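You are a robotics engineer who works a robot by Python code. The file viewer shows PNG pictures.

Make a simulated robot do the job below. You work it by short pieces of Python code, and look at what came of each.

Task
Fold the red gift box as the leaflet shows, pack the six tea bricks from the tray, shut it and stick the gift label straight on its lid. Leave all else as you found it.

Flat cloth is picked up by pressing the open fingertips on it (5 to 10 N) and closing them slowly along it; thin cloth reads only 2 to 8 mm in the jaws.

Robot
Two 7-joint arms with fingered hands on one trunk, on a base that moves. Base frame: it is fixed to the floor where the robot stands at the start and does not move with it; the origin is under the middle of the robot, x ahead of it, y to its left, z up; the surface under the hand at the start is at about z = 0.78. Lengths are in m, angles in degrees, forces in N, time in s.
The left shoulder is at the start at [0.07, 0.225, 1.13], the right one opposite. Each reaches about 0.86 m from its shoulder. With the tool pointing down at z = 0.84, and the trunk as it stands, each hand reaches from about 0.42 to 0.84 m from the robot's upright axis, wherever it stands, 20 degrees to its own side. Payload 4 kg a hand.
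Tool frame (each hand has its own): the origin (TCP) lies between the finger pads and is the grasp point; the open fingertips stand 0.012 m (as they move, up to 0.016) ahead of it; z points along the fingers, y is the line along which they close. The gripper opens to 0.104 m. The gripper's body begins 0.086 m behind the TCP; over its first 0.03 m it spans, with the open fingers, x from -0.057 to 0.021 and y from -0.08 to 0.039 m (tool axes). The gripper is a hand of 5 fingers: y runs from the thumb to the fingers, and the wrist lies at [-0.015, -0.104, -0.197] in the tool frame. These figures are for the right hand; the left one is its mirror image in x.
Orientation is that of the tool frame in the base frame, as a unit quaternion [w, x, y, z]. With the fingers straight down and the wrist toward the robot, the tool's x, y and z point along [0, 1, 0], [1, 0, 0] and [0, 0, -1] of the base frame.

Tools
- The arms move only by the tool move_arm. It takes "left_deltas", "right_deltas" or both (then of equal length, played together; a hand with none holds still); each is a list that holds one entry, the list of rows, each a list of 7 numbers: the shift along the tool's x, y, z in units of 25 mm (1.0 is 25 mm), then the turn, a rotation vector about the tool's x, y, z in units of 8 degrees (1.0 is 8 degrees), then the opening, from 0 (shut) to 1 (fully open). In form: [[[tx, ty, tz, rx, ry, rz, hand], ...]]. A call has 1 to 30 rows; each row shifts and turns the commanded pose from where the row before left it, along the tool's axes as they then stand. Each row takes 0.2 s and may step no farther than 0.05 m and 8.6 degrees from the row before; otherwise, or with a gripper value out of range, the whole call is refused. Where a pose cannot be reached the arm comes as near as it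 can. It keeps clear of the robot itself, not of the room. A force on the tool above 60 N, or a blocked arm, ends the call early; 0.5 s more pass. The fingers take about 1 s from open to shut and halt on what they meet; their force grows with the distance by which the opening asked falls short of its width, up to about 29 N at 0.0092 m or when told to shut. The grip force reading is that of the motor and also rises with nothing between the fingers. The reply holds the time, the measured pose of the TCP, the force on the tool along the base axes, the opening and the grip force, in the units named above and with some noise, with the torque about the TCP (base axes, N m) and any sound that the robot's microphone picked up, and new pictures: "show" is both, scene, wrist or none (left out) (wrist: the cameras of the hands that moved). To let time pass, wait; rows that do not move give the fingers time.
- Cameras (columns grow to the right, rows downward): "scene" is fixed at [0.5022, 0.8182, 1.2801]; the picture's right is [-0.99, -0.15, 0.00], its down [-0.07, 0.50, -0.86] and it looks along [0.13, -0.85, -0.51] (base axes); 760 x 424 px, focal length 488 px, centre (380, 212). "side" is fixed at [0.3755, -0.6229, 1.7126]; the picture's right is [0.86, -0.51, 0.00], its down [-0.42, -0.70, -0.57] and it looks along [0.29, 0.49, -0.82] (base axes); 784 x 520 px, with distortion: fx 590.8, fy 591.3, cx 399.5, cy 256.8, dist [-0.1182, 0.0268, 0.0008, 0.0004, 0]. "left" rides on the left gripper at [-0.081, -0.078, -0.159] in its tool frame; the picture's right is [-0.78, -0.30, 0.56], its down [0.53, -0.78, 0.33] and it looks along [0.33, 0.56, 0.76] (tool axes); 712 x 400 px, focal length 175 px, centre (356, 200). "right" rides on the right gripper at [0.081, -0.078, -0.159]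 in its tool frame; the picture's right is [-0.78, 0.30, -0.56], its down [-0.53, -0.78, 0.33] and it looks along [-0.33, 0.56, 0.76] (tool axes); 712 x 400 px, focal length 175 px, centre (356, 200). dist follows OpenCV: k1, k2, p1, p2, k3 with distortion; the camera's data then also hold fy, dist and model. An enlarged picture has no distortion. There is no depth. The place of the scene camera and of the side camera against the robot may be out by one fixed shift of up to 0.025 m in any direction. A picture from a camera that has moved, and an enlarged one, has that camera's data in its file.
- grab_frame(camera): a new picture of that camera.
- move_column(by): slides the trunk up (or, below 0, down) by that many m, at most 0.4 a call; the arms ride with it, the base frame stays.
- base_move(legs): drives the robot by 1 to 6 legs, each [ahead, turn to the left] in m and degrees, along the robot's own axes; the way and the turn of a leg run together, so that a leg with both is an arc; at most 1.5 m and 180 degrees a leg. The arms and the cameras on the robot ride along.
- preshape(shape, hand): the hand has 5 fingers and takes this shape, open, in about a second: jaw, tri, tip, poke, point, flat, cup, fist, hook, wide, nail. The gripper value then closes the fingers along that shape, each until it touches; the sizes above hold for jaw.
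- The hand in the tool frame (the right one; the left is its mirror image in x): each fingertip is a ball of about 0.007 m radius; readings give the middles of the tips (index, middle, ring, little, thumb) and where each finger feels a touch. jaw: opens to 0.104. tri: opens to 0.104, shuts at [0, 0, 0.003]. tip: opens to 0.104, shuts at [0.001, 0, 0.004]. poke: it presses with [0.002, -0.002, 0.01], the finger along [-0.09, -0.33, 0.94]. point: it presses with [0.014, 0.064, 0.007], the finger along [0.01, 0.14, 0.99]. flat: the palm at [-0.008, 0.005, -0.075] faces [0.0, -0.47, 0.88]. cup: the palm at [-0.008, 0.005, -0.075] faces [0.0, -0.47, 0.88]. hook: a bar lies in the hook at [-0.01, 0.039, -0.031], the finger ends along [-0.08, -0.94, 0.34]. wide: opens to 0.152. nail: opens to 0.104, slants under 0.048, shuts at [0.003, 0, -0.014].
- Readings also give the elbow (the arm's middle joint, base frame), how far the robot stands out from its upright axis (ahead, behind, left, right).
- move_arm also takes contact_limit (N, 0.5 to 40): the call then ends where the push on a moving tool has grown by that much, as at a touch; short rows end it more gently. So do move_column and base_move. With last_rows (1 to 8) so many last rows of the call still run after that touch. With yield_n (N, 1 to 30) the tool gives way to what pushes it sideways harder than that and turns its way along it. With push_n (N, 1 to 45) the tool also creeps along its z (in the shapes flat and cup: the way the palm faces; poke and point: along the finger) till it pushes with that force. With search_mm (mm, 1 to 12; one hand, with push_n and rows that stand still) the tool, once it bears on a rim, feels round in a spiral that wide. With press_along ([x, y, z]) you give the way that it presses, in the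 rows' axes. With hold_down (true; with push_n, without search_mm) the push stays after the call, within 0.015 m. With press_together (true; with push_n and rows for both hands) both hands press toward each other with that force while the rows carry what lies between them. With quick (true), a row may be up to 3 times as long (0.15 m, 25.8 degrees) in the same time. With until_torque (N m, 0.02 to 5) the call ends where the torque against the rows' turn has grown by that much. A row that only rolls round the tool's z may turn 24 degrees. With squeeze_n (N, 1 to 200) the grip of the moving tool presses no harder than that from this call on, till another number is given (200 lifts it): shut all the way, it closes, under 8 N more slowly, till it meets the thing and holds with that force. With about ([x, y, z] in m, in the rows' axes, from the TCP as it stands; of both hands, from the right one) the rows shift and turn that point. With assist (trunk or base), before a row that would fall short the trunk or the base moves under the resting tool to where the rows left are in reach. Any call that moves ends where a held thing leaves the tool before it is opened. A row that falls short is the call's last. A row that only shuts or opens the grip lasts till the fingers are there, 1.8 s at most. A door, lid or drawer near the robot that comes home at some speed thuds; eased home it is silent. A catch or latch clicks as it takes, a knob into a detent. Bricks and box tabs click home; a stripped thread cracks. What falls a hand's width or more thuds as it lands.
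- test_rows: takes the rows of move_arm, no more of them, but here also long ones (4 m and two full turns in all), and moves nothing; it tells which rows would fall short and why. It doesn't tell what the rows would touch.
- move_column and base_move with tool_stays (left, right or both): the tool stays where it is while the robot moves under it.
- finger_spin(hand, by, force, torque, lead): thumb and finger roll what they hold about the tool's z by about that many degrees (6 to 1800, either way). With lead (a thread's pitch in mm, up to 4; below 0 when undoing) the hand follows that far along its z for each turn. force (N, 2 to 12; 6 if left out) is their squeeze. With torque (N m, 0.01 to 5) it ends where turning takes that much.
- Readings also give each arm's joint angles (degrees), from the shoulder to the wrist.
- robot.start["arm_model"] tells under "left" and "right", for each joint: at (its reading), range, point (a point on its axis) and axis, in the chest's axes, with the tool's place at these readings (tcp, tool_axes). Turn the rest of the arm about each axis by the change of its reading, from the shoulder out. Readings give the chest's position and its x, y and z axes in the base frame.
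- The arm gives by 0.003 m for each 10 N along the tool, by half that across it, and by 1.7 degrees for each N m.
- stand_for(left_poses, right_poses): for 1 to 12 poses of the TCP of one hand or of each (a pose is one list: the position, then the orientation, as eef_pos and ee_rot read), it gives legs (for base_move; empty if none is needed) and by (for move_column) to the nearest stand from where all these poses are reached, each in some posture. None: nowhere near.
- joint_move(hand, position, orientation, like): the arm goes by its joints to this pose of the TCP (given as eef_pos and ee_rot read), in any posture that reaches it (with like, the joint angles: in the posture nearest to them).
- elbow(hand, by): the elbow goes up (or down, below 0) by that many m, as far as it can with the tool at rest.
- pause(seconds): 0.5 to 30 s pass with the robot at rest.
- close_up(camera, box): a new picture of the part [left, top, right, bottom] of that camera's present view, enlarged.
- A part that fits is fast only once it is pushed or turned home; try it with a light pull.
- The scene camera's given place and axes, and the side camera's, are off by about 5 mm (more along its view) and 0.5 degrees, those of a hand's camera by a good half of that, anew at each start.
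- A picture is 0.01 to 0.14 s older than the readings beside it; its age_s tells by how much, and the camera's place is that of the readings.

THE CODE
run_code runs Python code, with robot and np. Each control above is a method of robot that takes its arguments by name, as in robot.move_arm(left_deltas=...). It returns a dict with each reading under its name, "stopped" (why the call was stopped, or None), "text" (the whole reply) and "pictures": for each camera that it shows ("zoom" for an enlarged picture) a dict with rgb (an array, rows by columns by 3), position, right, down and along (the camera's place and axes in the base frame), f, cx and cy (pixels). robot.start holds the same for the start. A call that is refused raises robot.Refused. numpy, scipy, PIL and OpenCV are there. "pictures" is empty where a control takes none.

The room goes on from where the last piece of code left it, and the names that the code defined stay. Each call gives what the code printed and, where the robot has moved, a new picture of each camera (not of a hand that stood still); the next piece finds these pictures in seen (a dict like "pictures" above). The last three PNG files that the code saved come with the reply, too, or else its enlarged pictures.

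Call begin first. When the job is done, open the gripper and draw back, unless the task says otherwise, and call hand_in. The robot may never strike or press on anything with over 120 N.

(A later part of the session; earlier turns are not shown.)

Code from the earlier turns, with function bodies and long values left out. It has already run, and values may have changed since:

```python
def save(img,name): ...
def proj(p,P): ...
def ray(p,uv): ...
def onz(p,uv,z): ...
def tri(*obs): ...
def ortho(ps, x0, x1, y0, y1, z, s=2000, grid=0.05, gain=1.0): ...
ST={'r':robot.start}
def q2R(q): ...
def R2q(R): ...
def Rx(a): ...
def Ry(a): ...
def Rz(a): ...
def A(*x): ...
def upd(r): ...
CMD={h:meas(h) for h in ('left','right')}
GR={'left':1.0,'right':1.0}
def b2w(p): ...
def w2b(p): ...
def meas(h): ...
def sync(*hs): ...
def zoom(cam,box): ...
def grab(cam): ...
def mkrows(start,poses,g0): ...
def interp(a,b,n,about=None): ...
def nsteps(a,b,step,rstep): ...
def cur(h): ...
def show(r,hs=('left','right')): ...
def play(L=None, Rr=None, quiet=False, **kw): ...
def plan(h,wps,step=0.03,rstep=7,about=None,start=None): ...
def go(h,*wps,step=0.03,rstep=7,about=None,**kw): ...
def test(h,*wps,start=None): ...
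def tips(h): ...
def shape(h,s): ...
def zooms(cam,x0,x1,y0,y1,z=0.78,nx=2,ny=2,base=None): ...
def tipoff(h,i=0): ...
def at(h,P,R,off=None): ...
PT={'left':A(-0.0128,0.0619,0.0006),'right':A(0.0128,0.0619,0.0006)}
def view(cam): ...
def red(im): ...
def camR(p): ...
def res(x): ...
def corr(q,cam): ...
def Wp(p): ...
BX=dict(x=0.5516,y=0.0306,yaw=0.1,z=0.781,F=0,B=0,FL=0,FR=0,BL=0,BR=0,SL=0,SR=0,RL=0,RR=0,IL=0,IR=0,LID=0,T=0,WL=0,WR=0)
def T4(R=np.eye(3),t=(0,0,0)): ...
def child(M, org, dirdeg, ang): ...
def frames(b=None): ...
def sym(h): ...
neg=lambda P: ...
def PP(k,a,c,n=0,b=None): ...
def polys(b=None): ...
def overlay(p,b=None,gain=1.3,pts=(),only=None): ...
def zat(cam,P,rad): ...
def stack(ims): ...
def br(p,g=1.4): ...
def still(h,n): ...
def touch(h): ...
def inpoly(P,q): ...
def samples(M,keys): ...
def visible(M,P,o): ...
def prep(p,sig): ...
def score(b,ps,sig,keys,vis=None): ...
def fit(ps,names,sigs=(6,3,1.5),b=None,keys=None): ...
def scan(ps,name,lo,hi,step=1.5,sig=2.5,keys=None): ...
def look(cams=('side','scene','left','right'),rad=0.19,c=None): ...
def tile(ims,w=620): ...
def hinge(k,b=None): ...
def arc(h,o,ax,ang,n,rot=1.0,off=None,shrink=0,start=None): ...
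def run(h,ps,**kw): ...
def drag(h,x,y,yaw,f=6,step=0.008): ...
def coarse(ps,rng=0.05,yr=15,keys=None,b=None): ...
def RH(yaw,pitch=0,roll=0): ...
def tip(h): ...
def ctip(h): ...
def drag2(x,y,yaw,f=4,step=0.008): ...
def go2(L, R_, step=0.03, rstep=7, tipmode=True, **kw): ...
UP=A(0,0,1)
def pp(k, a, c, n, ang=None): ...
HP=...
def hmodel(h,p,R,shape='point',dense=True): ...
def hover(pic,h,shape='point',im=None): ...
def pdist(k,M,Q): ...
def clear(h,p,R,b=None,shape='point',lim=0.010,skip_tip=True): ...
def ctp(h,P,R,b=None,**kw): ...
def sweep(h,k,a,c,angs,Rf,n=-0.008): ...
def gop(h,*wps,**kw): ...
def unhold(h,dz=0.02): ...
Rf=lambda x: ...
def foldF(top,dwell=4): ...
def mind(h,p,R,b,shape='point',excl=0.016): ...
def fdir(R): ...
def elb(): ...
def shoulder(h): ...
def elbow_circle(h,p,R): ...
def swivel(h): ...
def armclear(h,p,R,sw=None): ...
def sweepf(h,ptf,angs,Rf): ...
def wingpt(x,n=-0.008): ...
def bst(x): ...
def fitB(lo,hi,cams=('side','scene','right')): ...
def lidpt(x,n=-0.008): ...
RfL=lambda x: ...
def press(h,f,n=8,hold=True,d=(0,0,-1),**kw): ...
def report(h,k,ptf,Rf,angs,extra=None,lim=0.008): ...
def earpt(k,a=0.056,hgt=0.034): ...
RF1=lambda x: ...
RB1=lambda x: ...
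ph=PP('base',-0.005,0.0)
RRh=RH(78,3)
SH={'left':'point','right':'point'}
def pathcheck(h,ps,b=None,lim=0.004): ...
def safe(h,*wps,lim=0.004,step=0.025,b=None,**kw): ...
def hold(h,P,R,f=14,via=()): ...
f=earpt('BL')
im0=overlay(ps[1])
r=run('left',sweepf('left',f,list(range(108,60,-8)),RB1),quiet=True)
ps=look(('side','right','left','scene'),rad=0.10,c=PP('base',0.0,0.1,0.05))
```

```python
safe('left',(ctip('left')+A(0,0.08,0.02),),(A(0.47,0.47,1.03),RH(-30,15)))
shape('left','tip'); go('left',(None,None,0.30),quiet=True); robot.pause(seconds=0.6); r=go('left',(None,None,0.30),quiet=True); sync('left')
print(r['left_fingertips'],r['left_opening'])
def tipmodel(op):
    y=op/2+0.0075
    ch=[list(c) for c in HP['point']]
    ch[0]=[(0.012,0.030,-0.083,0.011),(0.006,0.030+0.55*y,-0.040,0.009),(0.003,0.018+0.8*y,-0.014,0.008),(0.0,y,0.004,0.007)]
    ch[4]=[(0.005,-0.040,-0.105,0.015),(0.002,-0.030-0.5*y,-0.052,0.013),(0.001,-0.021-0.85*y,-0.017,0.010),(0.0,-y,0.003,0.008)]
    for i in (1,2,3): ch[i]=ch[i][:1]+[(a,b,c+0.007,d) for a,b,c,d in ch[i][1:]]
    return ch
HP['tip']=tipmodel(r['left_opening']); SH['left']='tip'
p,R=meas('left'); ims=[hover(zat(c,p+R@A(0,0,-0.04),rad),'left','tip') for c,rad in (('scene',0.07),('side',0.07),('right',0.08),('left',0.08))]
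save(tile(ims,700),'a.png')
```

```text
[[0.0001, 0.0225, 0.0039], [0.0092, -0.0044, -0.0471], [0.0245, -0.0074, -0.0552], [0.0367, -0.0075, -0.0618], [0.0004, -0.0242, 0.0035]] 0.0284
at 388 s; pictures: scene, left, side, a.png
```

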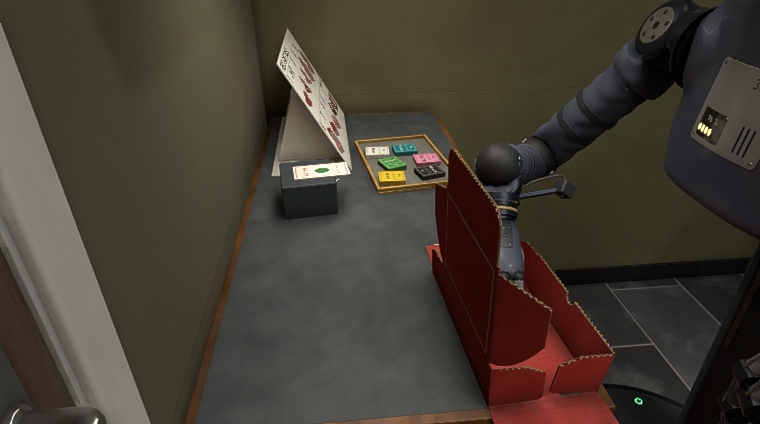

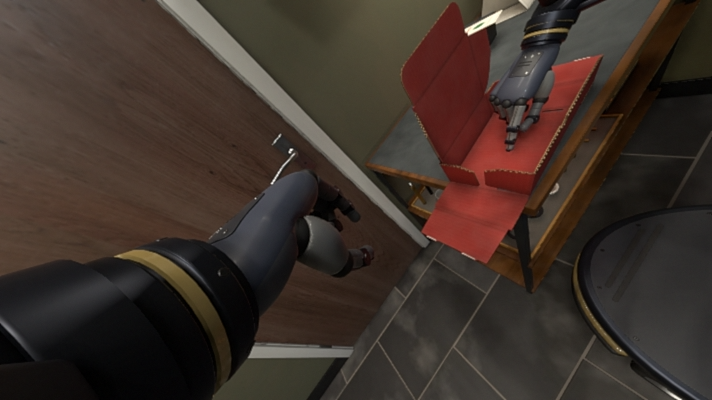

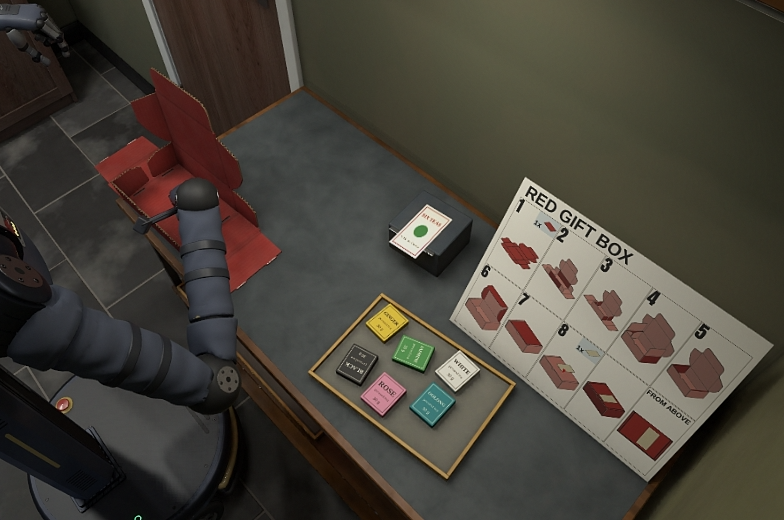

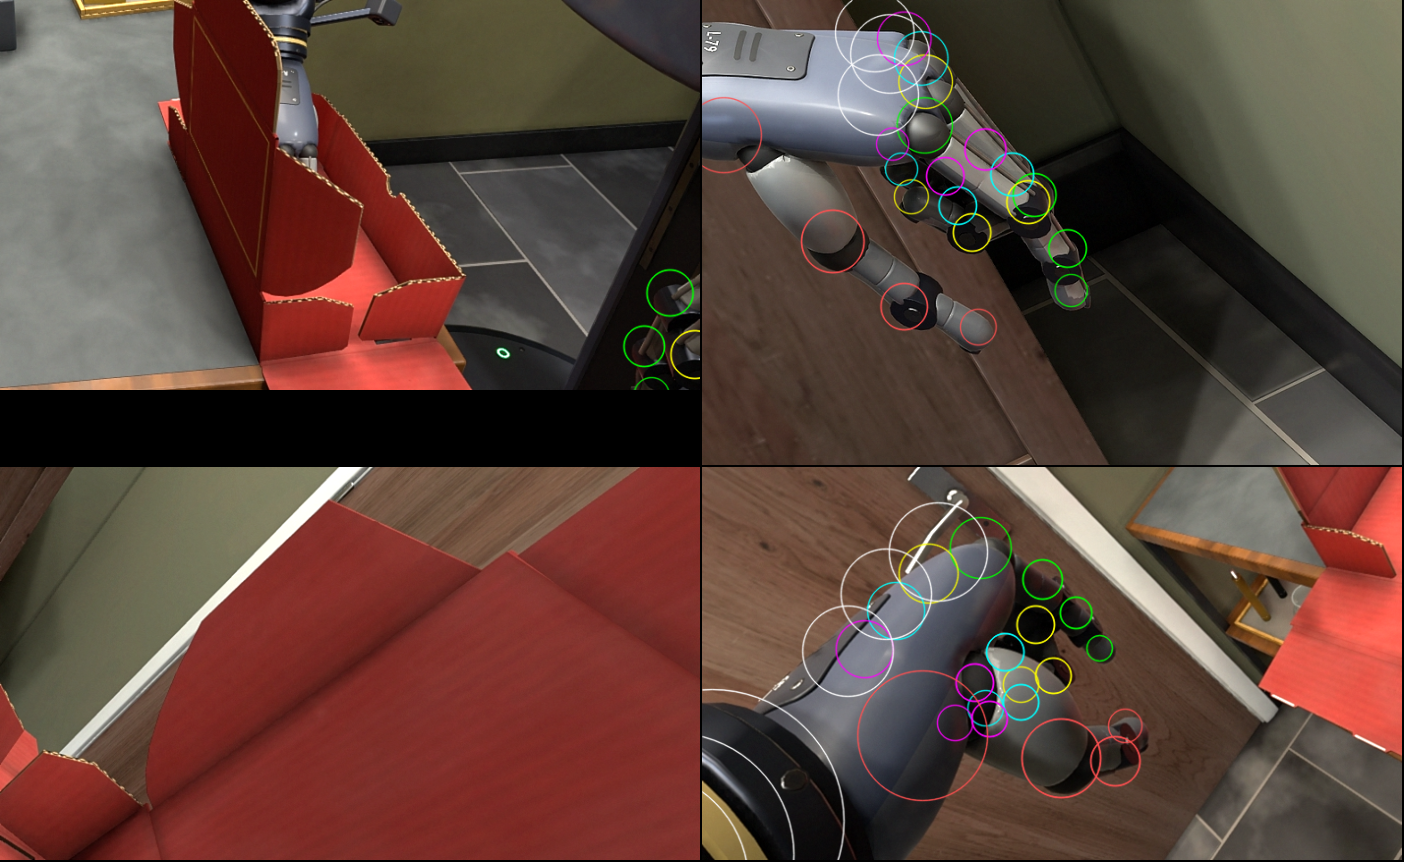

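```python
def twotip(Pi,Pt,zdir=(0,0,-1),anchor='mid',half=0.0233):
    y=(Pi-Pt)/np.linalg.norm(Pi-Pt);z=A(*zdir);z=z-y*(z@y);z/=np.linalg.norm(z);R=np.stack([np.cross(y,z),y,z],1)
    if anchor=='i': return Pi-R@A(0,half,0.0037),R
    if anchor=='t': return Pt-R@A(0,-half,0.0037),R
    return (Pi+Pt)/2-R@A(0,0,0.0037),R
def gom(h,*poses,lim=0.003,step=0.02,b=None,check=True,**kw):
    if check:
        fine=plan(h,poses,0.008,4);w,wa=pathcheck(h,fine,b)
        if w[0]<lim or wa<0.02: raise RuntimeError('path too close: %s of %d, arm %.3f'%(w,len(fine),wa))
    kw.setdefault('quiet',True);r=go(h,*poses,step=step,**kw)
    if r['stopped']: raise RuntimeError('stopped')
    if 'out of reach' in r['text']: print('OUT OF REACH',h); show(r,(h,))
    return r
ps=look(('side','left','scene'),rad=0.13,c=PP('LID',0.05,0.08)); fit(ps,['B','LID','WL'],sigs=(3,1.5))
def wpose(x,gap=0.0):
    b={**BX,'WL':x}
    return twotip(PP('WL',0.009+gap*0.6,-0.118,-0.0085-gap,b),PP('WL',0.049-gap*0.6,-0.102,0.0095+gap,b),anchor='mid')
w0=BX['WL']
for x,g in ((w0,0.006),(w0,0),(20,0),(0,0),(-22,0),(0,0.006)):
    p,R=wpose(x,g); print(x,g,p.round(3),R[:,1].round(2),clear('left',p,R,{**BX,'WL':x},shape='tip',lim=0.012),armclear('left',p,R)['reach'])
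p,R=wpose(w0,0.006)
print(test('left',(p+0.05*UP,R),(p,R),wpose(0),wpose(-22))[:300])
```

```text
{'B': 86.8, 'LID': 2.3, 'WL': 46.0}
46.02260118158874 0.006 [0.501 0.307 0.964] [0.95 0.03 0.32] {'LID:idx': 7.7, 'T:idx': 6.4, 'WL:idx': 5.3} 0.219
46.02260118158874 0 [0.501 0.307 0.964] [ 0.91 -0.26  0.33] {'LID:idx': -0.6, 'T:idx': 0.5, 'WL:idx': -0.7} 0.23
20 0 [0.512 0.315 0.963] [ 0.7  -0.63  0.33] {'LID:idx': -0.8, 'T:idx': 0.1, 'WL:idx': -0.8} 0.296
0 0 [0.522 0.318 0.963] [ 0.44 -0.83  0.34] {'LID:idx': -0.8, 'T:idx': -0.5, 'WL:idx': -0.8} 0.361
-22 0 [0.533 0.317 0.963] [ 0.1  -0.93  0.34] {'LID:idx': -0.8, 'T:idx': -1.4, 'WL:idx': -0.8} 0.434
0 0.006 [0.521 0.318 0.963] [ 0.68 -0.65  0.33] {'LID:idx': 7.4, 'T:idx': 5.4, 'WL:idx': 5.4} 0.311
left hand would fall short: row 1, 2, 3, 4 (row 1: joint 4 at its end (1 is at the shoulder); short by 0.009 m and 1.0 degrees; another posture of the arm reaches the last pose; with assist the robot looks for a place from which the rows are in reach)
left fingertips at the last pose, as now bent (b
at 388 s; pictures: scene, side, 589_zoom.png, 591_zoom.png, 592_zoom.png
```

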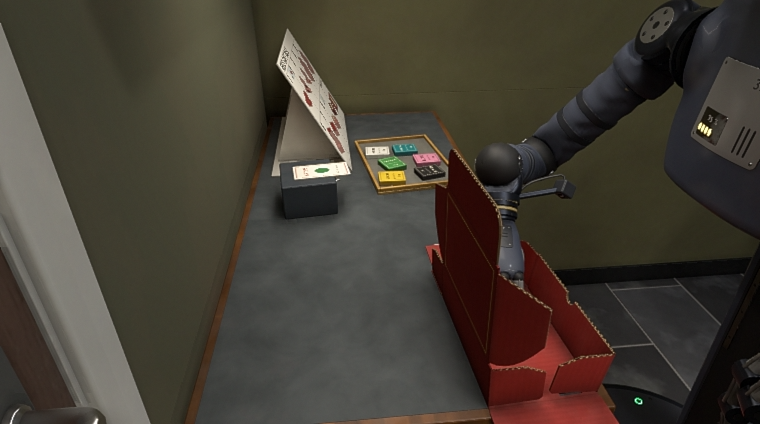

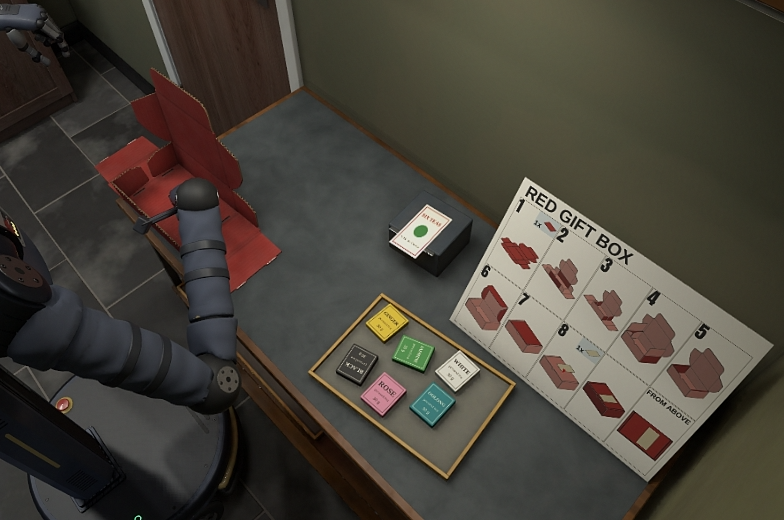

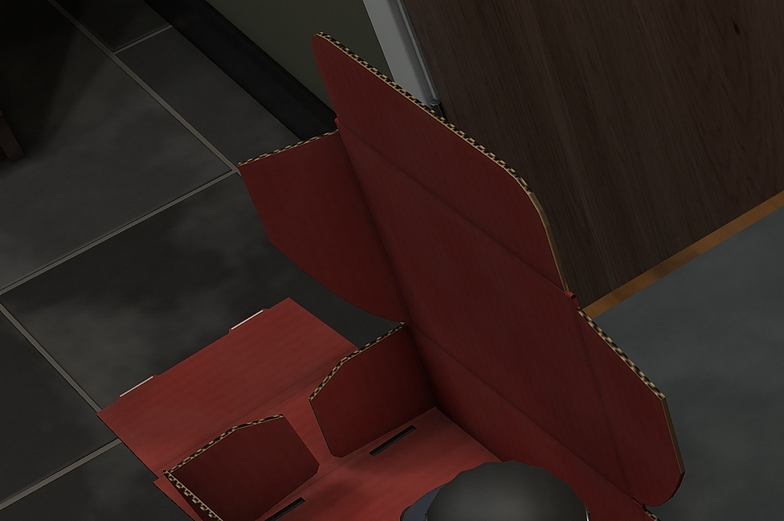

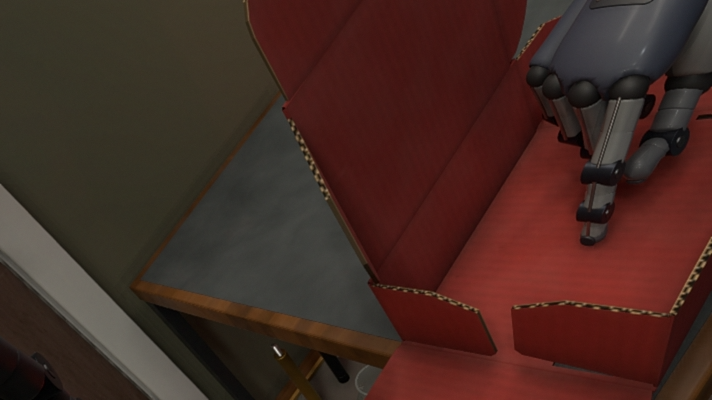

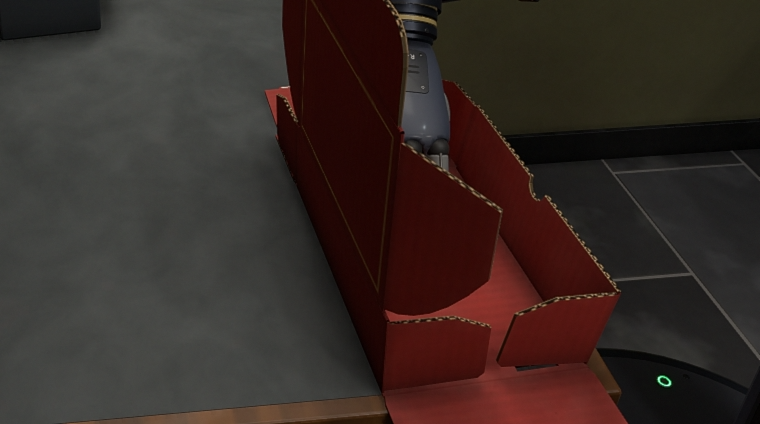

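```python
unhold('right',0.02)
r=upd(robot.base_move(legs=[[-0.12,0]],tool_stays='right')); show(r); sync(); elb(); print(b2w([*r['robot x, y, heading'][:2],0]),r['robot x, y, heading'],tip('right'))
ph=PP('base',-0.005,0.01); hold('right',ph,RRh)
p,R=wpose(w0,0.006)
print(test('left',(p+0.06*UP,R),(p,R),wpose(0),wpose(-22))[:300])
```

```text
t=392.4 stopped=None
  l p=[0.3054 0.5127 1.0133] err=[-119.8    1.4    0.1] 0.2deg F=[0.2 0.7 0.1] op=0.0284 gf=0.1
  r p=[0.448  0.1237 0.7945] err=[0.4 0.8 1.1] 0.3deg F=[ 0.5  0.3 -0.3] op=0.0959 gf=0.1
  | stops so far: 1
elbows [-0.064  0.633  0.984] [ 0.223 -0.198  0.904]
[-0.0705  0.1181  0.    ] [-0.0965, 0.098, 13.4] [0.4475 0.1884 0.7981]
hold right [0.4489 0.1967 0.7879] [-1.9 -5.  14.6]
elbows [-0.064  0.633  0.984] [ 0.217 -0.189  0.896]
every row is in reach
left fingertips at the last pose, as now bent (base frame): [[0.449, 0.413, 0.967], [0.444, 0.456, 1.006], [0.457, 0.466, 1.012], [0.467, 0.474, 1.019], [0.435, 0.454, 0.952]]
at 396 s; pictures: scene, right, left, side
```

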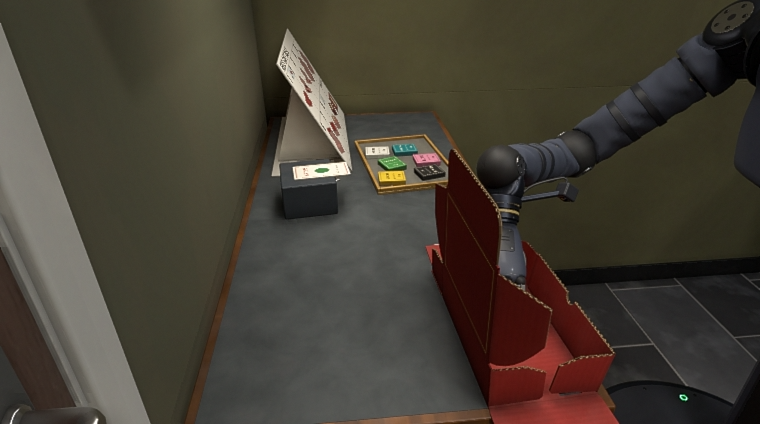

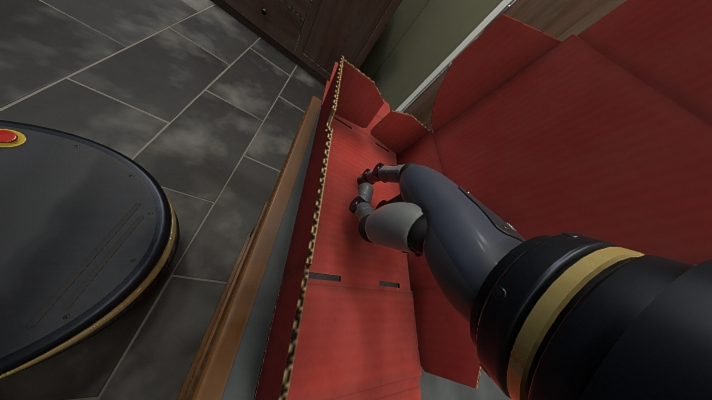

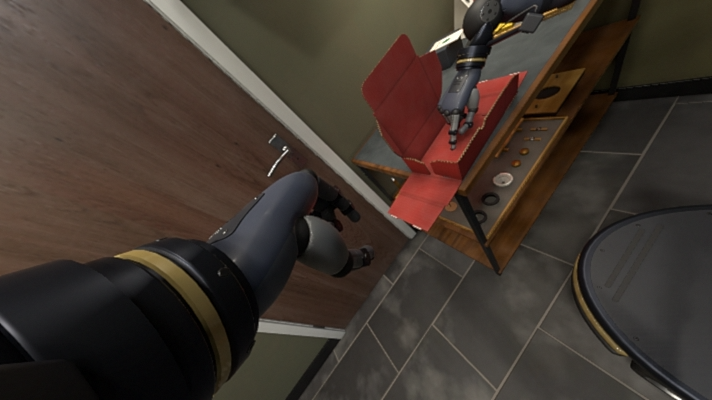

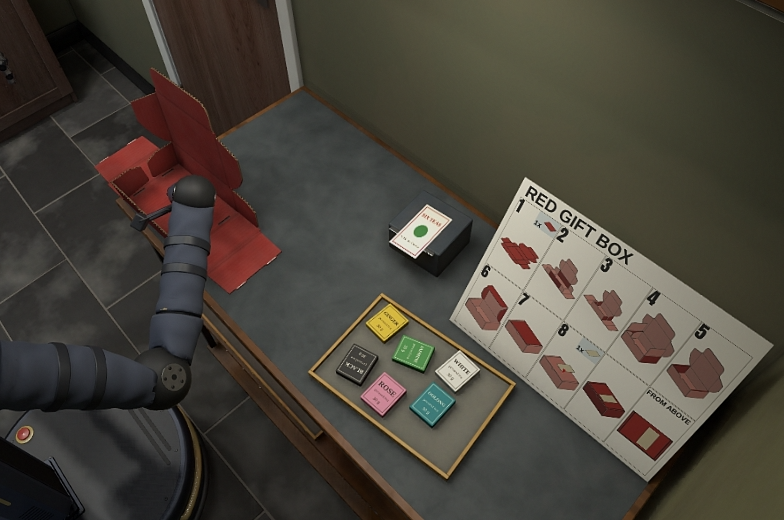

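```python
p,R=wpose(w0,0.006)
gom('left',(p+A(-0.02,0.08,0.06),R),(p+A(0,0.012,0.04),R),quiet=True); gom('left',(p,R),step=0.008,quiet=False)
print(tips('left')[[0,4]])
ps=look(('side','left','scene','right'),rad=0.07,c=p); save(tile([overlay(q) for q in ps]),'a.png')
```

```text
Traceback (most recent call last):
  File "code58", line 3, in <module>
    gom('left',(p+A(-0.02,0.08,0.06),R),(p+A(0,0.012,0.04),R),quiet=True); gom('left',(p,R),step=0.008,quiet=False)
                                                                           ~~~^^^^^^^^^^^^^^^^^^^^^^^^^^^^^^^^^^^^^
  File "code56", line 10, in gom
    if w[0]<lim or wa<0.02: raise RuntimeError('path too close: %s of %d, arm %.3f'%(w,len(fine),wa))
                            ^^^^^^^^^^^^^^^^^^^^^^^^^^^^^^^^^^^^^^^^^^^^^^^^^^^^^^^^^^^^^^^^^^^^^^^^^
RuntimeError: path too close: (0.0025, 'WL:thumb', 3) of 6, arm 0.292
at 400 s; pictures: scene, right, left, side
```

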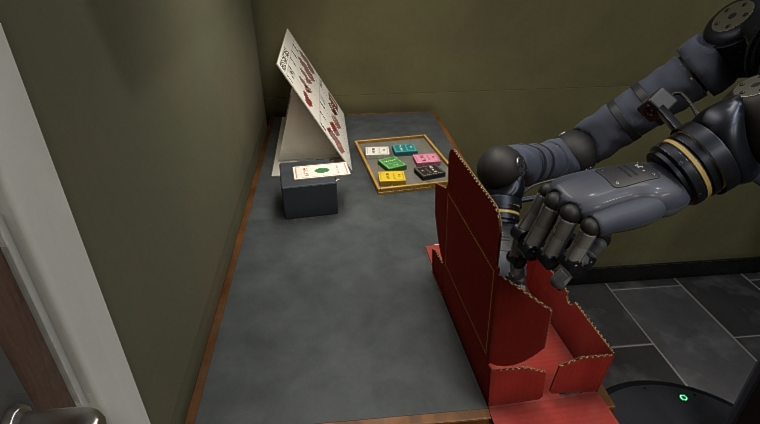

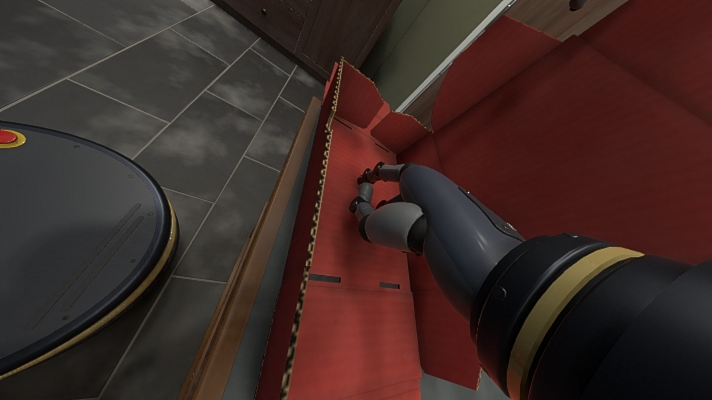

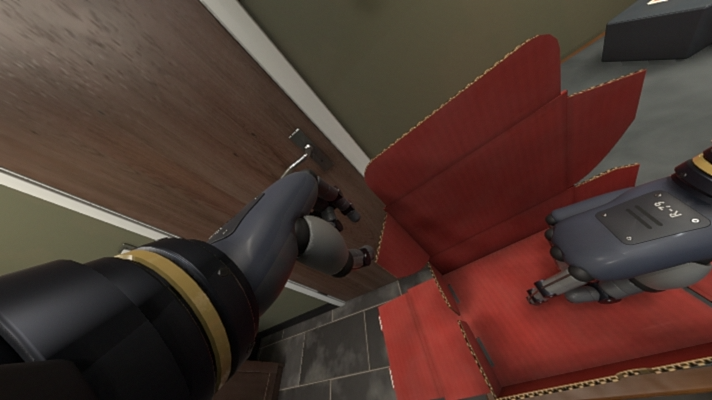

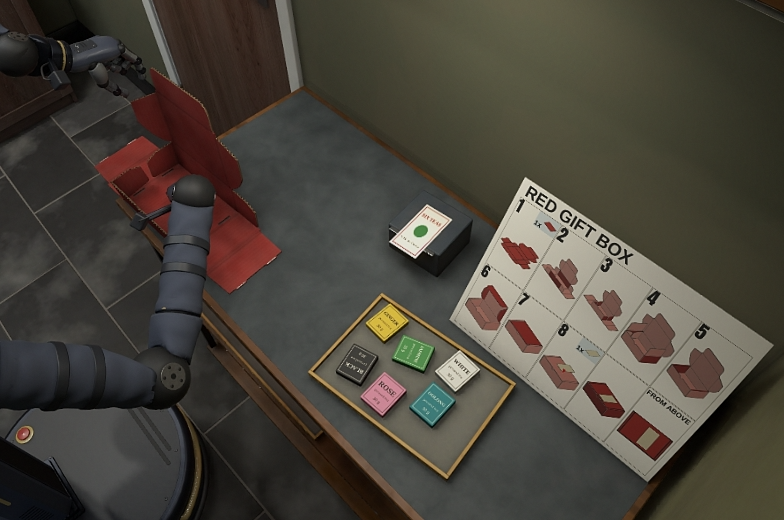

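```python
gom('left',(p+A(0,0.002,0.028),R),(p,R),step=0.008,quiet=False,lim=0.002)
print(tips('left')[[0,4]])
ps=look(('side','left','scene','right'),rad=0.07,c=p); save(tile([overlay(q) for q in ps]),'a.png')
```

```text
t=401.5 stopped=None
  l p=[0.4998 0.3064 0.9643] err=[-1.1 -0.2  0.8] 0.4deg F=[-0.1  0.3  1.1] op=0.0284 gf=0.0
  | right_still pressing with: 14
  | right_touch: [[0.0156, 0.0651, 0.005], -, -, -, -]
  | left joints allow a turn about the tool's z of: [60.0, -50.0]
  | stops so far: 1
[[0.5223 0.3071 0.9679]
 [0.478  0.3061 0.9531]]
at 401 s; pictures: scene, right, left, side, a.png
```

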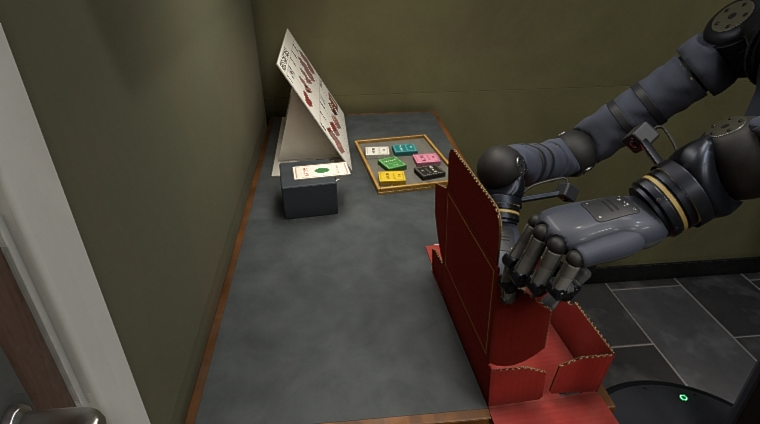

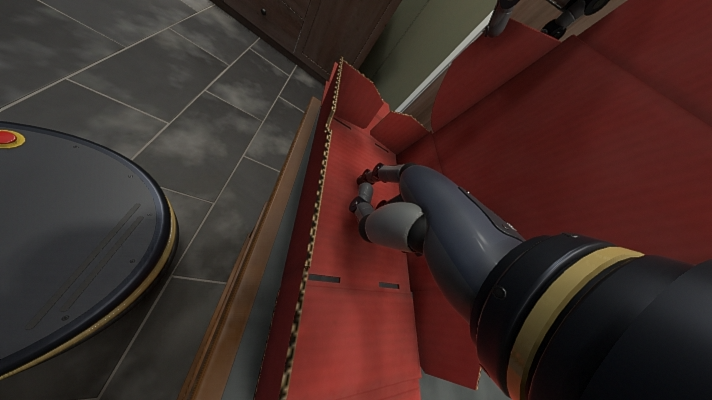

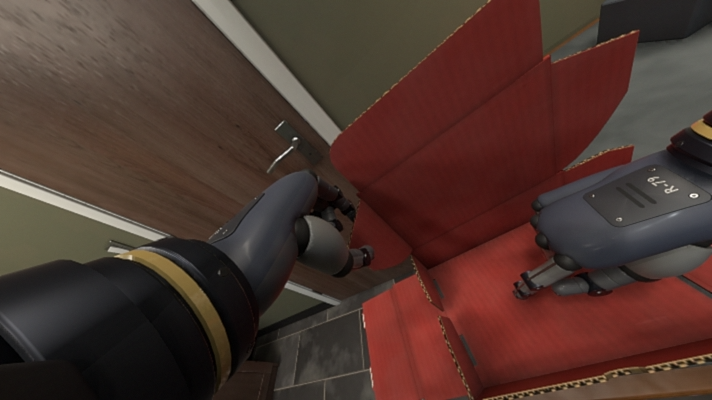

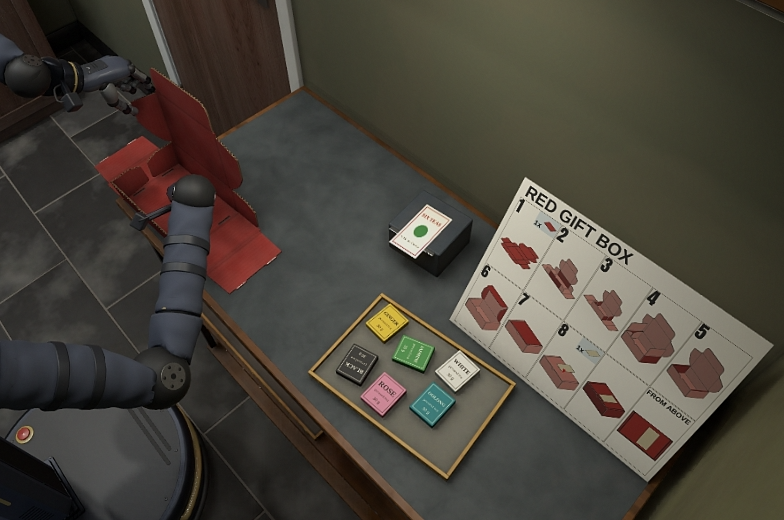

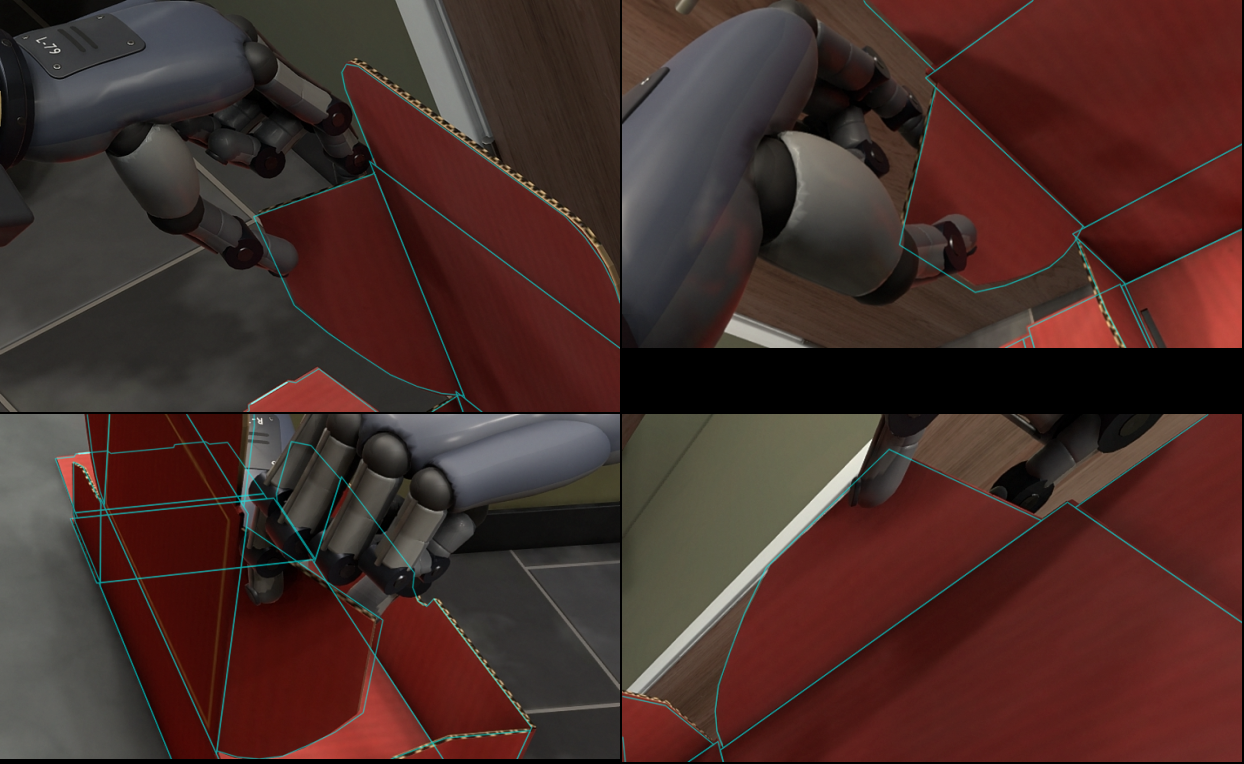

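```python
g=GR['left']
seq=[(*wpose(w0,gp),g) for gp in (0.004,0.002,0)]+[(*wpose(x),g) for x in list(np.arange(w0-5,-22,-5))+[-22]*3]
r=run('left',seq)
BX['WL']=-15
ps=look(('side','scene','right'),rad=0.12,c=PP('LID',0.06,0.08)); scan(ps,'WL',-35,10); fit(ps,['B','LID','WL'],sigs=(3,1.5)); im=[overlay(q) for q in ps[:2]]
r=upd(robot.pause(seconds=12)); print(r['left_mean force'])
seq2=seq[::-1]; k=[i for i,x in enumerate([-22]*3+list(np.arange(w0-5,-22,-5))[::-1]) if x<=5][-1]
r=run('left',seq2[3:k+1],quiet=True)
ps=look(('side','scene','right'),rad=0.12,c=PP('LID',0.06,0.08)); scan(ps,'WL',-20,30); fit(ps,['B','LID','WL'],sigs=(3,1.5)); show(r,('left',))
save(tile(im+[overlay(q) for q in ps[:2]]),'a.png')
```

```text
t=405.8 stopped=None
  l p=[0.5322 0.3175 0.9636] err=[-0.8  0.4  0.6] 0.3deg F=[ 0.5  0.6 -1.4] op=0.0292 gf=0.3
  | left_mean force: [-0.27, 0.0, 0.33]
  | left_touch: [[-0.007, 0.0211, 0.0007], -, -, -, [0.0048, -0.0189, 0.0044]]
  | right_mean force: [-0.64, -2.38, 14.19]
  | right_still pressing with: 14
  | right_touch: [[0.0158, 0.065, 0.0055], -, -, -, -]
  | left joints allow a turn about the tool's z of: [10.0, -60.0]
  | stops so far: 1
{'B': 89.1, 'LID': 1.0, 'WL': -19.8}
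[-0.05, -0.15, 0.11]
{'B': 88.8, 'LID': 1.8, 'WL': -3.2}
t=419.1 stopped=None
  l p=[0.5201 0.319  0.9638] err=[-0.9  0.8  0.6] 0.2deg F=[ 0.3 -0.6  0.6] op=0.0310 gf=0.1
  | right_still pressing with: 14
  | right_touch: [[0.0162, 0.0643, 0.0056], -, -, -, -]
  | left joints allow a turn about the tool's z of: [60.0, -150.0]
  | stops so far: 1
at 419 s; pictures: scene, left, side, a.png
```

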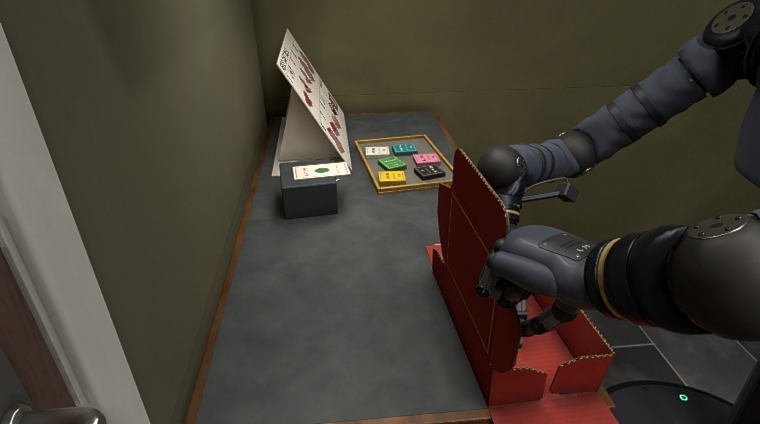

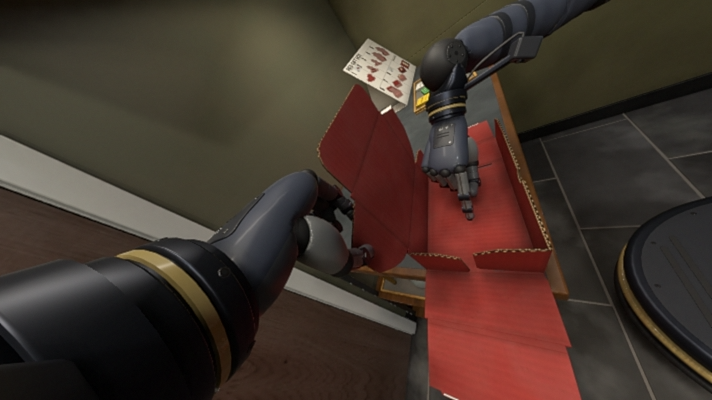

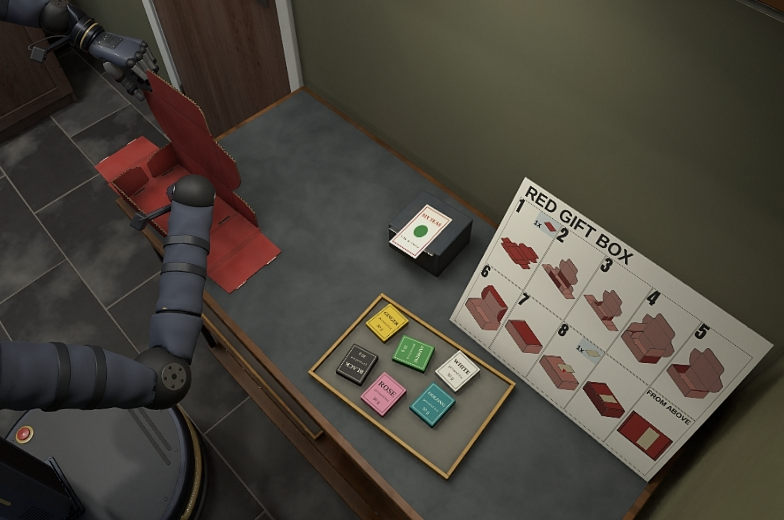

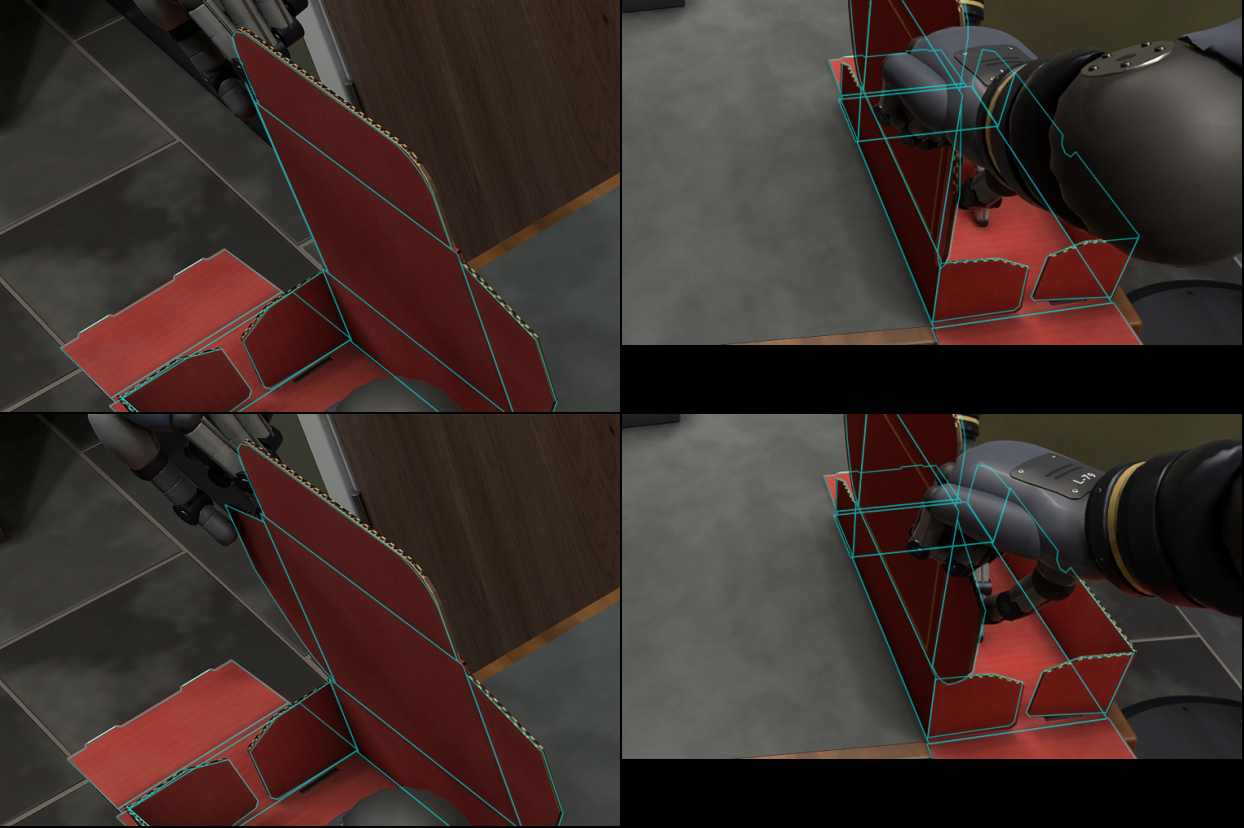

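```python
p,R=wpose(-2,0.006); go('left',(p,R),step=0.008,quiet=True); gom('left',(p+A(0,0.003,0.035),R),(p+A(-0.06,0.08,0.07),R),lim=0.001)
shape('left','point'); SH['left']='point'; sync('left')
ps=look(('side','left','scene','right'),rad=0.16,c=PP('base',0.02,0.02,0.08)); fit(ps,['x','y','yaw','F','B','LID','WL','FL','BL'],sigs=(3,1.5))
def search(h,pts,b,yaws,pitches=(-6,0,8),rolls=(0,),top=4,excl=0.04):
    for a,c in pts:
        best=[]
        for yaw in yaws:
          for pitch in pitches:
            for roll in rolls:
                R=RH(yaw,pitch,roll);P=PP('base',a,c,0.007,b)
                best.append((round(mind(h,at(h,P,R,PT[h]),R,b,excl=excl)*1000,1),yaw,pitch,roll))
        best.sort(reverse=True);print(a,c,[tuple(map(float,x)) for x in best[:top]])
search('left',[(-0.01,0.0),(-0.01,-0.02),(0.0,0.01),(-0.02,-0.02)],{**BX,'FR':115,'BR':115},(-60,-68,-76,-84))
```

```text
{'x': 0.4534, 'y': 0.1861, 'yaw': 3.6, 'F': 81.6, 'B': 88.8, 'LID': 0.8, 'WL': -2.1, 'FL': 92.5, 'BL': 87.4}
-0.01 0.0 [(20.0, -60.0, -6.0, 0.0), (15.6, -68.0, -6.0, 0.0), (13.7, -76.0, -6.0, 0.0), (12.2, -84.0, -6.0, 0.0)]
-0.01 -0.02 [(24.7, -68.0, -6.0, 0.0), (24.0, -68.0, 0.0, 0.0), (22.5, -60.0, -6.0, 0.0), (20.0, -76.0, 0.0, 0.0)]
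0.0 0.01 [(9.7, -60.0, -6.0, 0.0), (7.3, -68.0, -6.0, 0.0), (7.0, -76.0, -6.0, 0.0), (2.2, -84.0, -6.0, 0.0)]
-0.02 -0.02 [(28.2, -76.0, -6.0, 0.0), (22.6, -68.0, -6.0, 0.0), (22.2, -84.0, -6.0, 0.0), (21.5, -84.0, 0.0, 0.0)]
at 424 s; pictures: scene, right, left, side, 628_zoom.png, 629_zoom.png, 631_zoom.png
```

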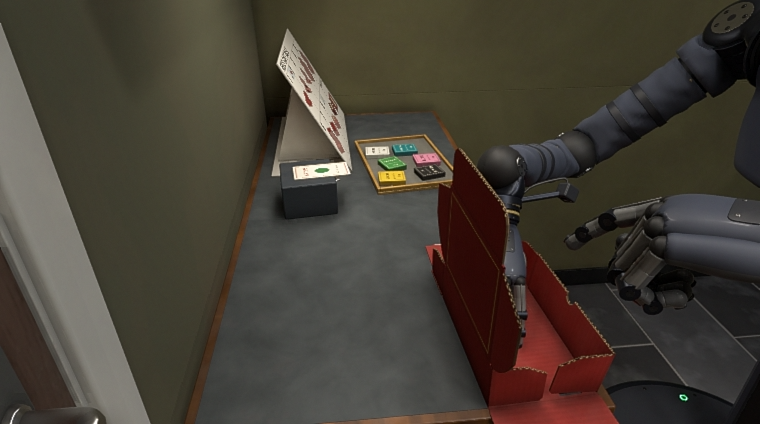

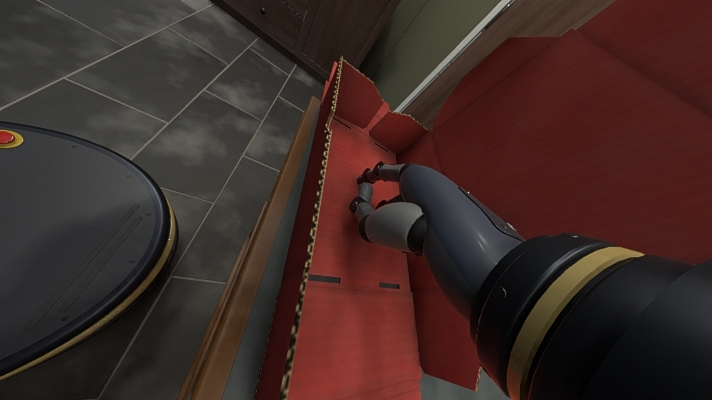

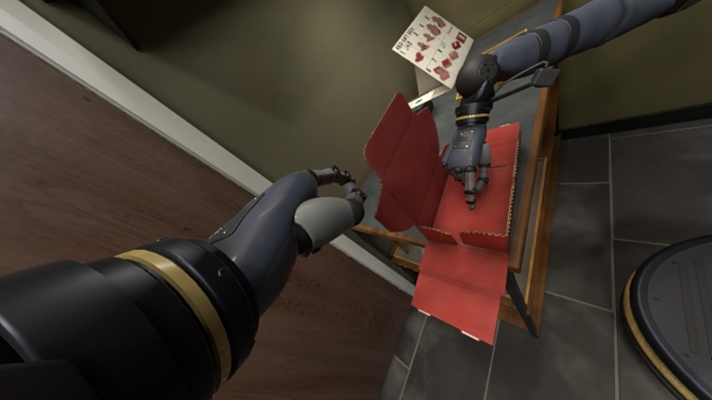

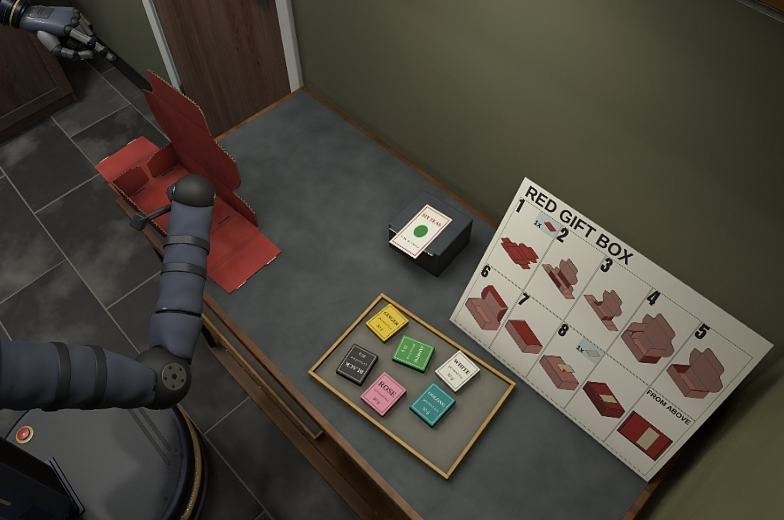

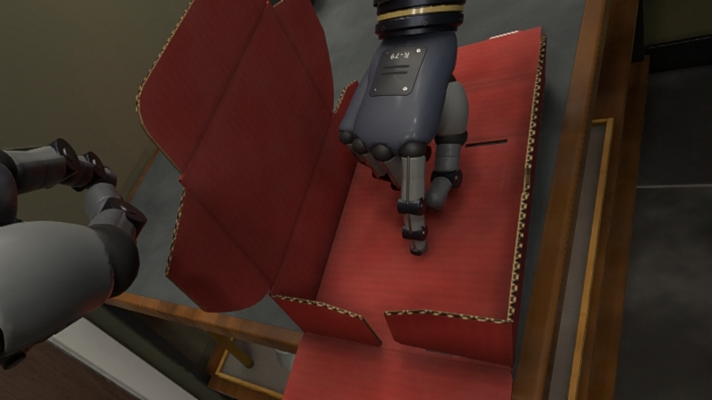

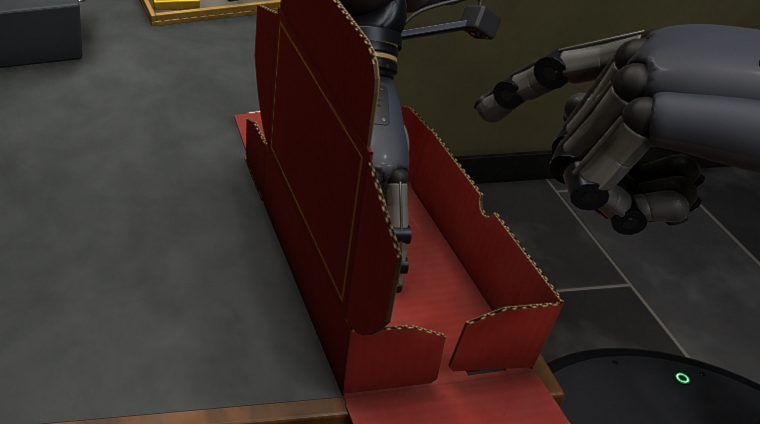

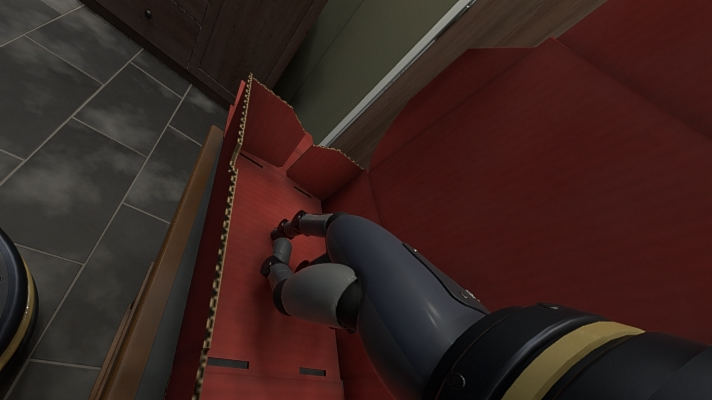

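```python
unhold('right',0.02)
safe('right',(ctip('right')+A(0,-0.02,0.07),),(A(0.44,0.0,0.91),RH(70,15)),(A(0.37,-0.03,0.90),RH(48,25)))
phL=PP('base',-0.012,-0.015); RLh=RH(-68,-4)
hold('left',phL,RLh,via=[(A(0.42,0.30,0.97),RLh),(phL+0.12*UP,)])
RF2=lambda x: RH(np.interp(x,[0,112],[48,92]),25)
RB2=lambda x: RH(np.interp(x,[0,112],[97,90]),25)
print('FR');report('right','FR',earpt('FR'),RF2,(0,30,60,90,115))
BX['FR']=90
print('BR');report('right','BR',earpt('BR'),RB2,(0,30,60,90,115))
BX['FR']=0
for k,Rf_ in (('FR',RF2),('BR',RB2)):
    W=[(at('right',earpt(k)(x),Rf_(x),PT['right']),Rf_(x)) for x in (-14,40,80,115)]
    print(test('right',*W)[:150]); print([armclear('right',*w) for w in W[::3]])
```

```text
OUT OF REACH left
t=431.4 stopped=None
  l p=[0.4333 0.2324 0.8251] err=[ 2.1 -0.  25.2] 0.5deg F=[0.4 0.5 0.2] op=0.0001 gf=0.0
  | left hand out of reach, approached as far as the arm can: row 15 (row 15: joint 1, 2 at its end (1 is at the shoulder); short by 0.009 m and 0.0 degrees)
  | left joints allow a turn about the tool's z of: [0.0, 0.0]
  | stops so far: 1
hold left [0.4417 0.1702 0.8199] [ 0.4  0.4 -0.1]
elbows [0.269 0.51  1.23 ] [-0.027 -0.356  0.913]
FR
  0 [0.379 0.02  0.813] {'FR:idx': 1.8}
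  30 [0.408 0.025 0.818] {'FR:idx': 2.6}
  60 [0.43  0.044 0.821] {'FR:idx': 3.3}
  90 [0.439 0.072 0.823] {'FR:idx': 3.7}
  115 [0.436 0.096 0.823] {'FR:idx': 3.7}
BR
  0 [0.544 0.03  0.815] {'BR:idx': -0.9}
  30 [0.514 0.032 0.815] {'BR:idx': 1.5}
  60 [0.49  0.048 0.816] {'BR:idx': 3.1}
  90 [0.477 0.074 0.816] {'BR:idx': 3.8}
  115 [0.477 0.099 0.816] {'BR:idx': 3.6}
every row is in reach
right fingertips at the last pose, as now bent (base frame): [[0.4, 0.197, 0.825], [0.447, 0.12, 0.849], [0.463, 0.119, 0.852], 
[{'elbow': array([-0.03 , -0.336,  0.893]), 'table': 0.15, 'reach': 0.316}, {'elbow': array([ 0.196, -0.278,  0.925]), 'table': 0.098, 'reach': 0.512}]
right hand would fall short: row 2 (row 2: the arm is stretched; short by 0.009 m and 2.0 degrees; another posture of the arm reaches the last pose; w
[{'elbow': array([ 0.309, -0.156,  1.022]), 'table': 0.099, 'reach': 0.652}, {'elbow': array([ 0.22 , -0.258,  0.934]), 'table': 0.097, 'reach': 0.545}]
at 432 s; pictures: scene, right, left, side
```

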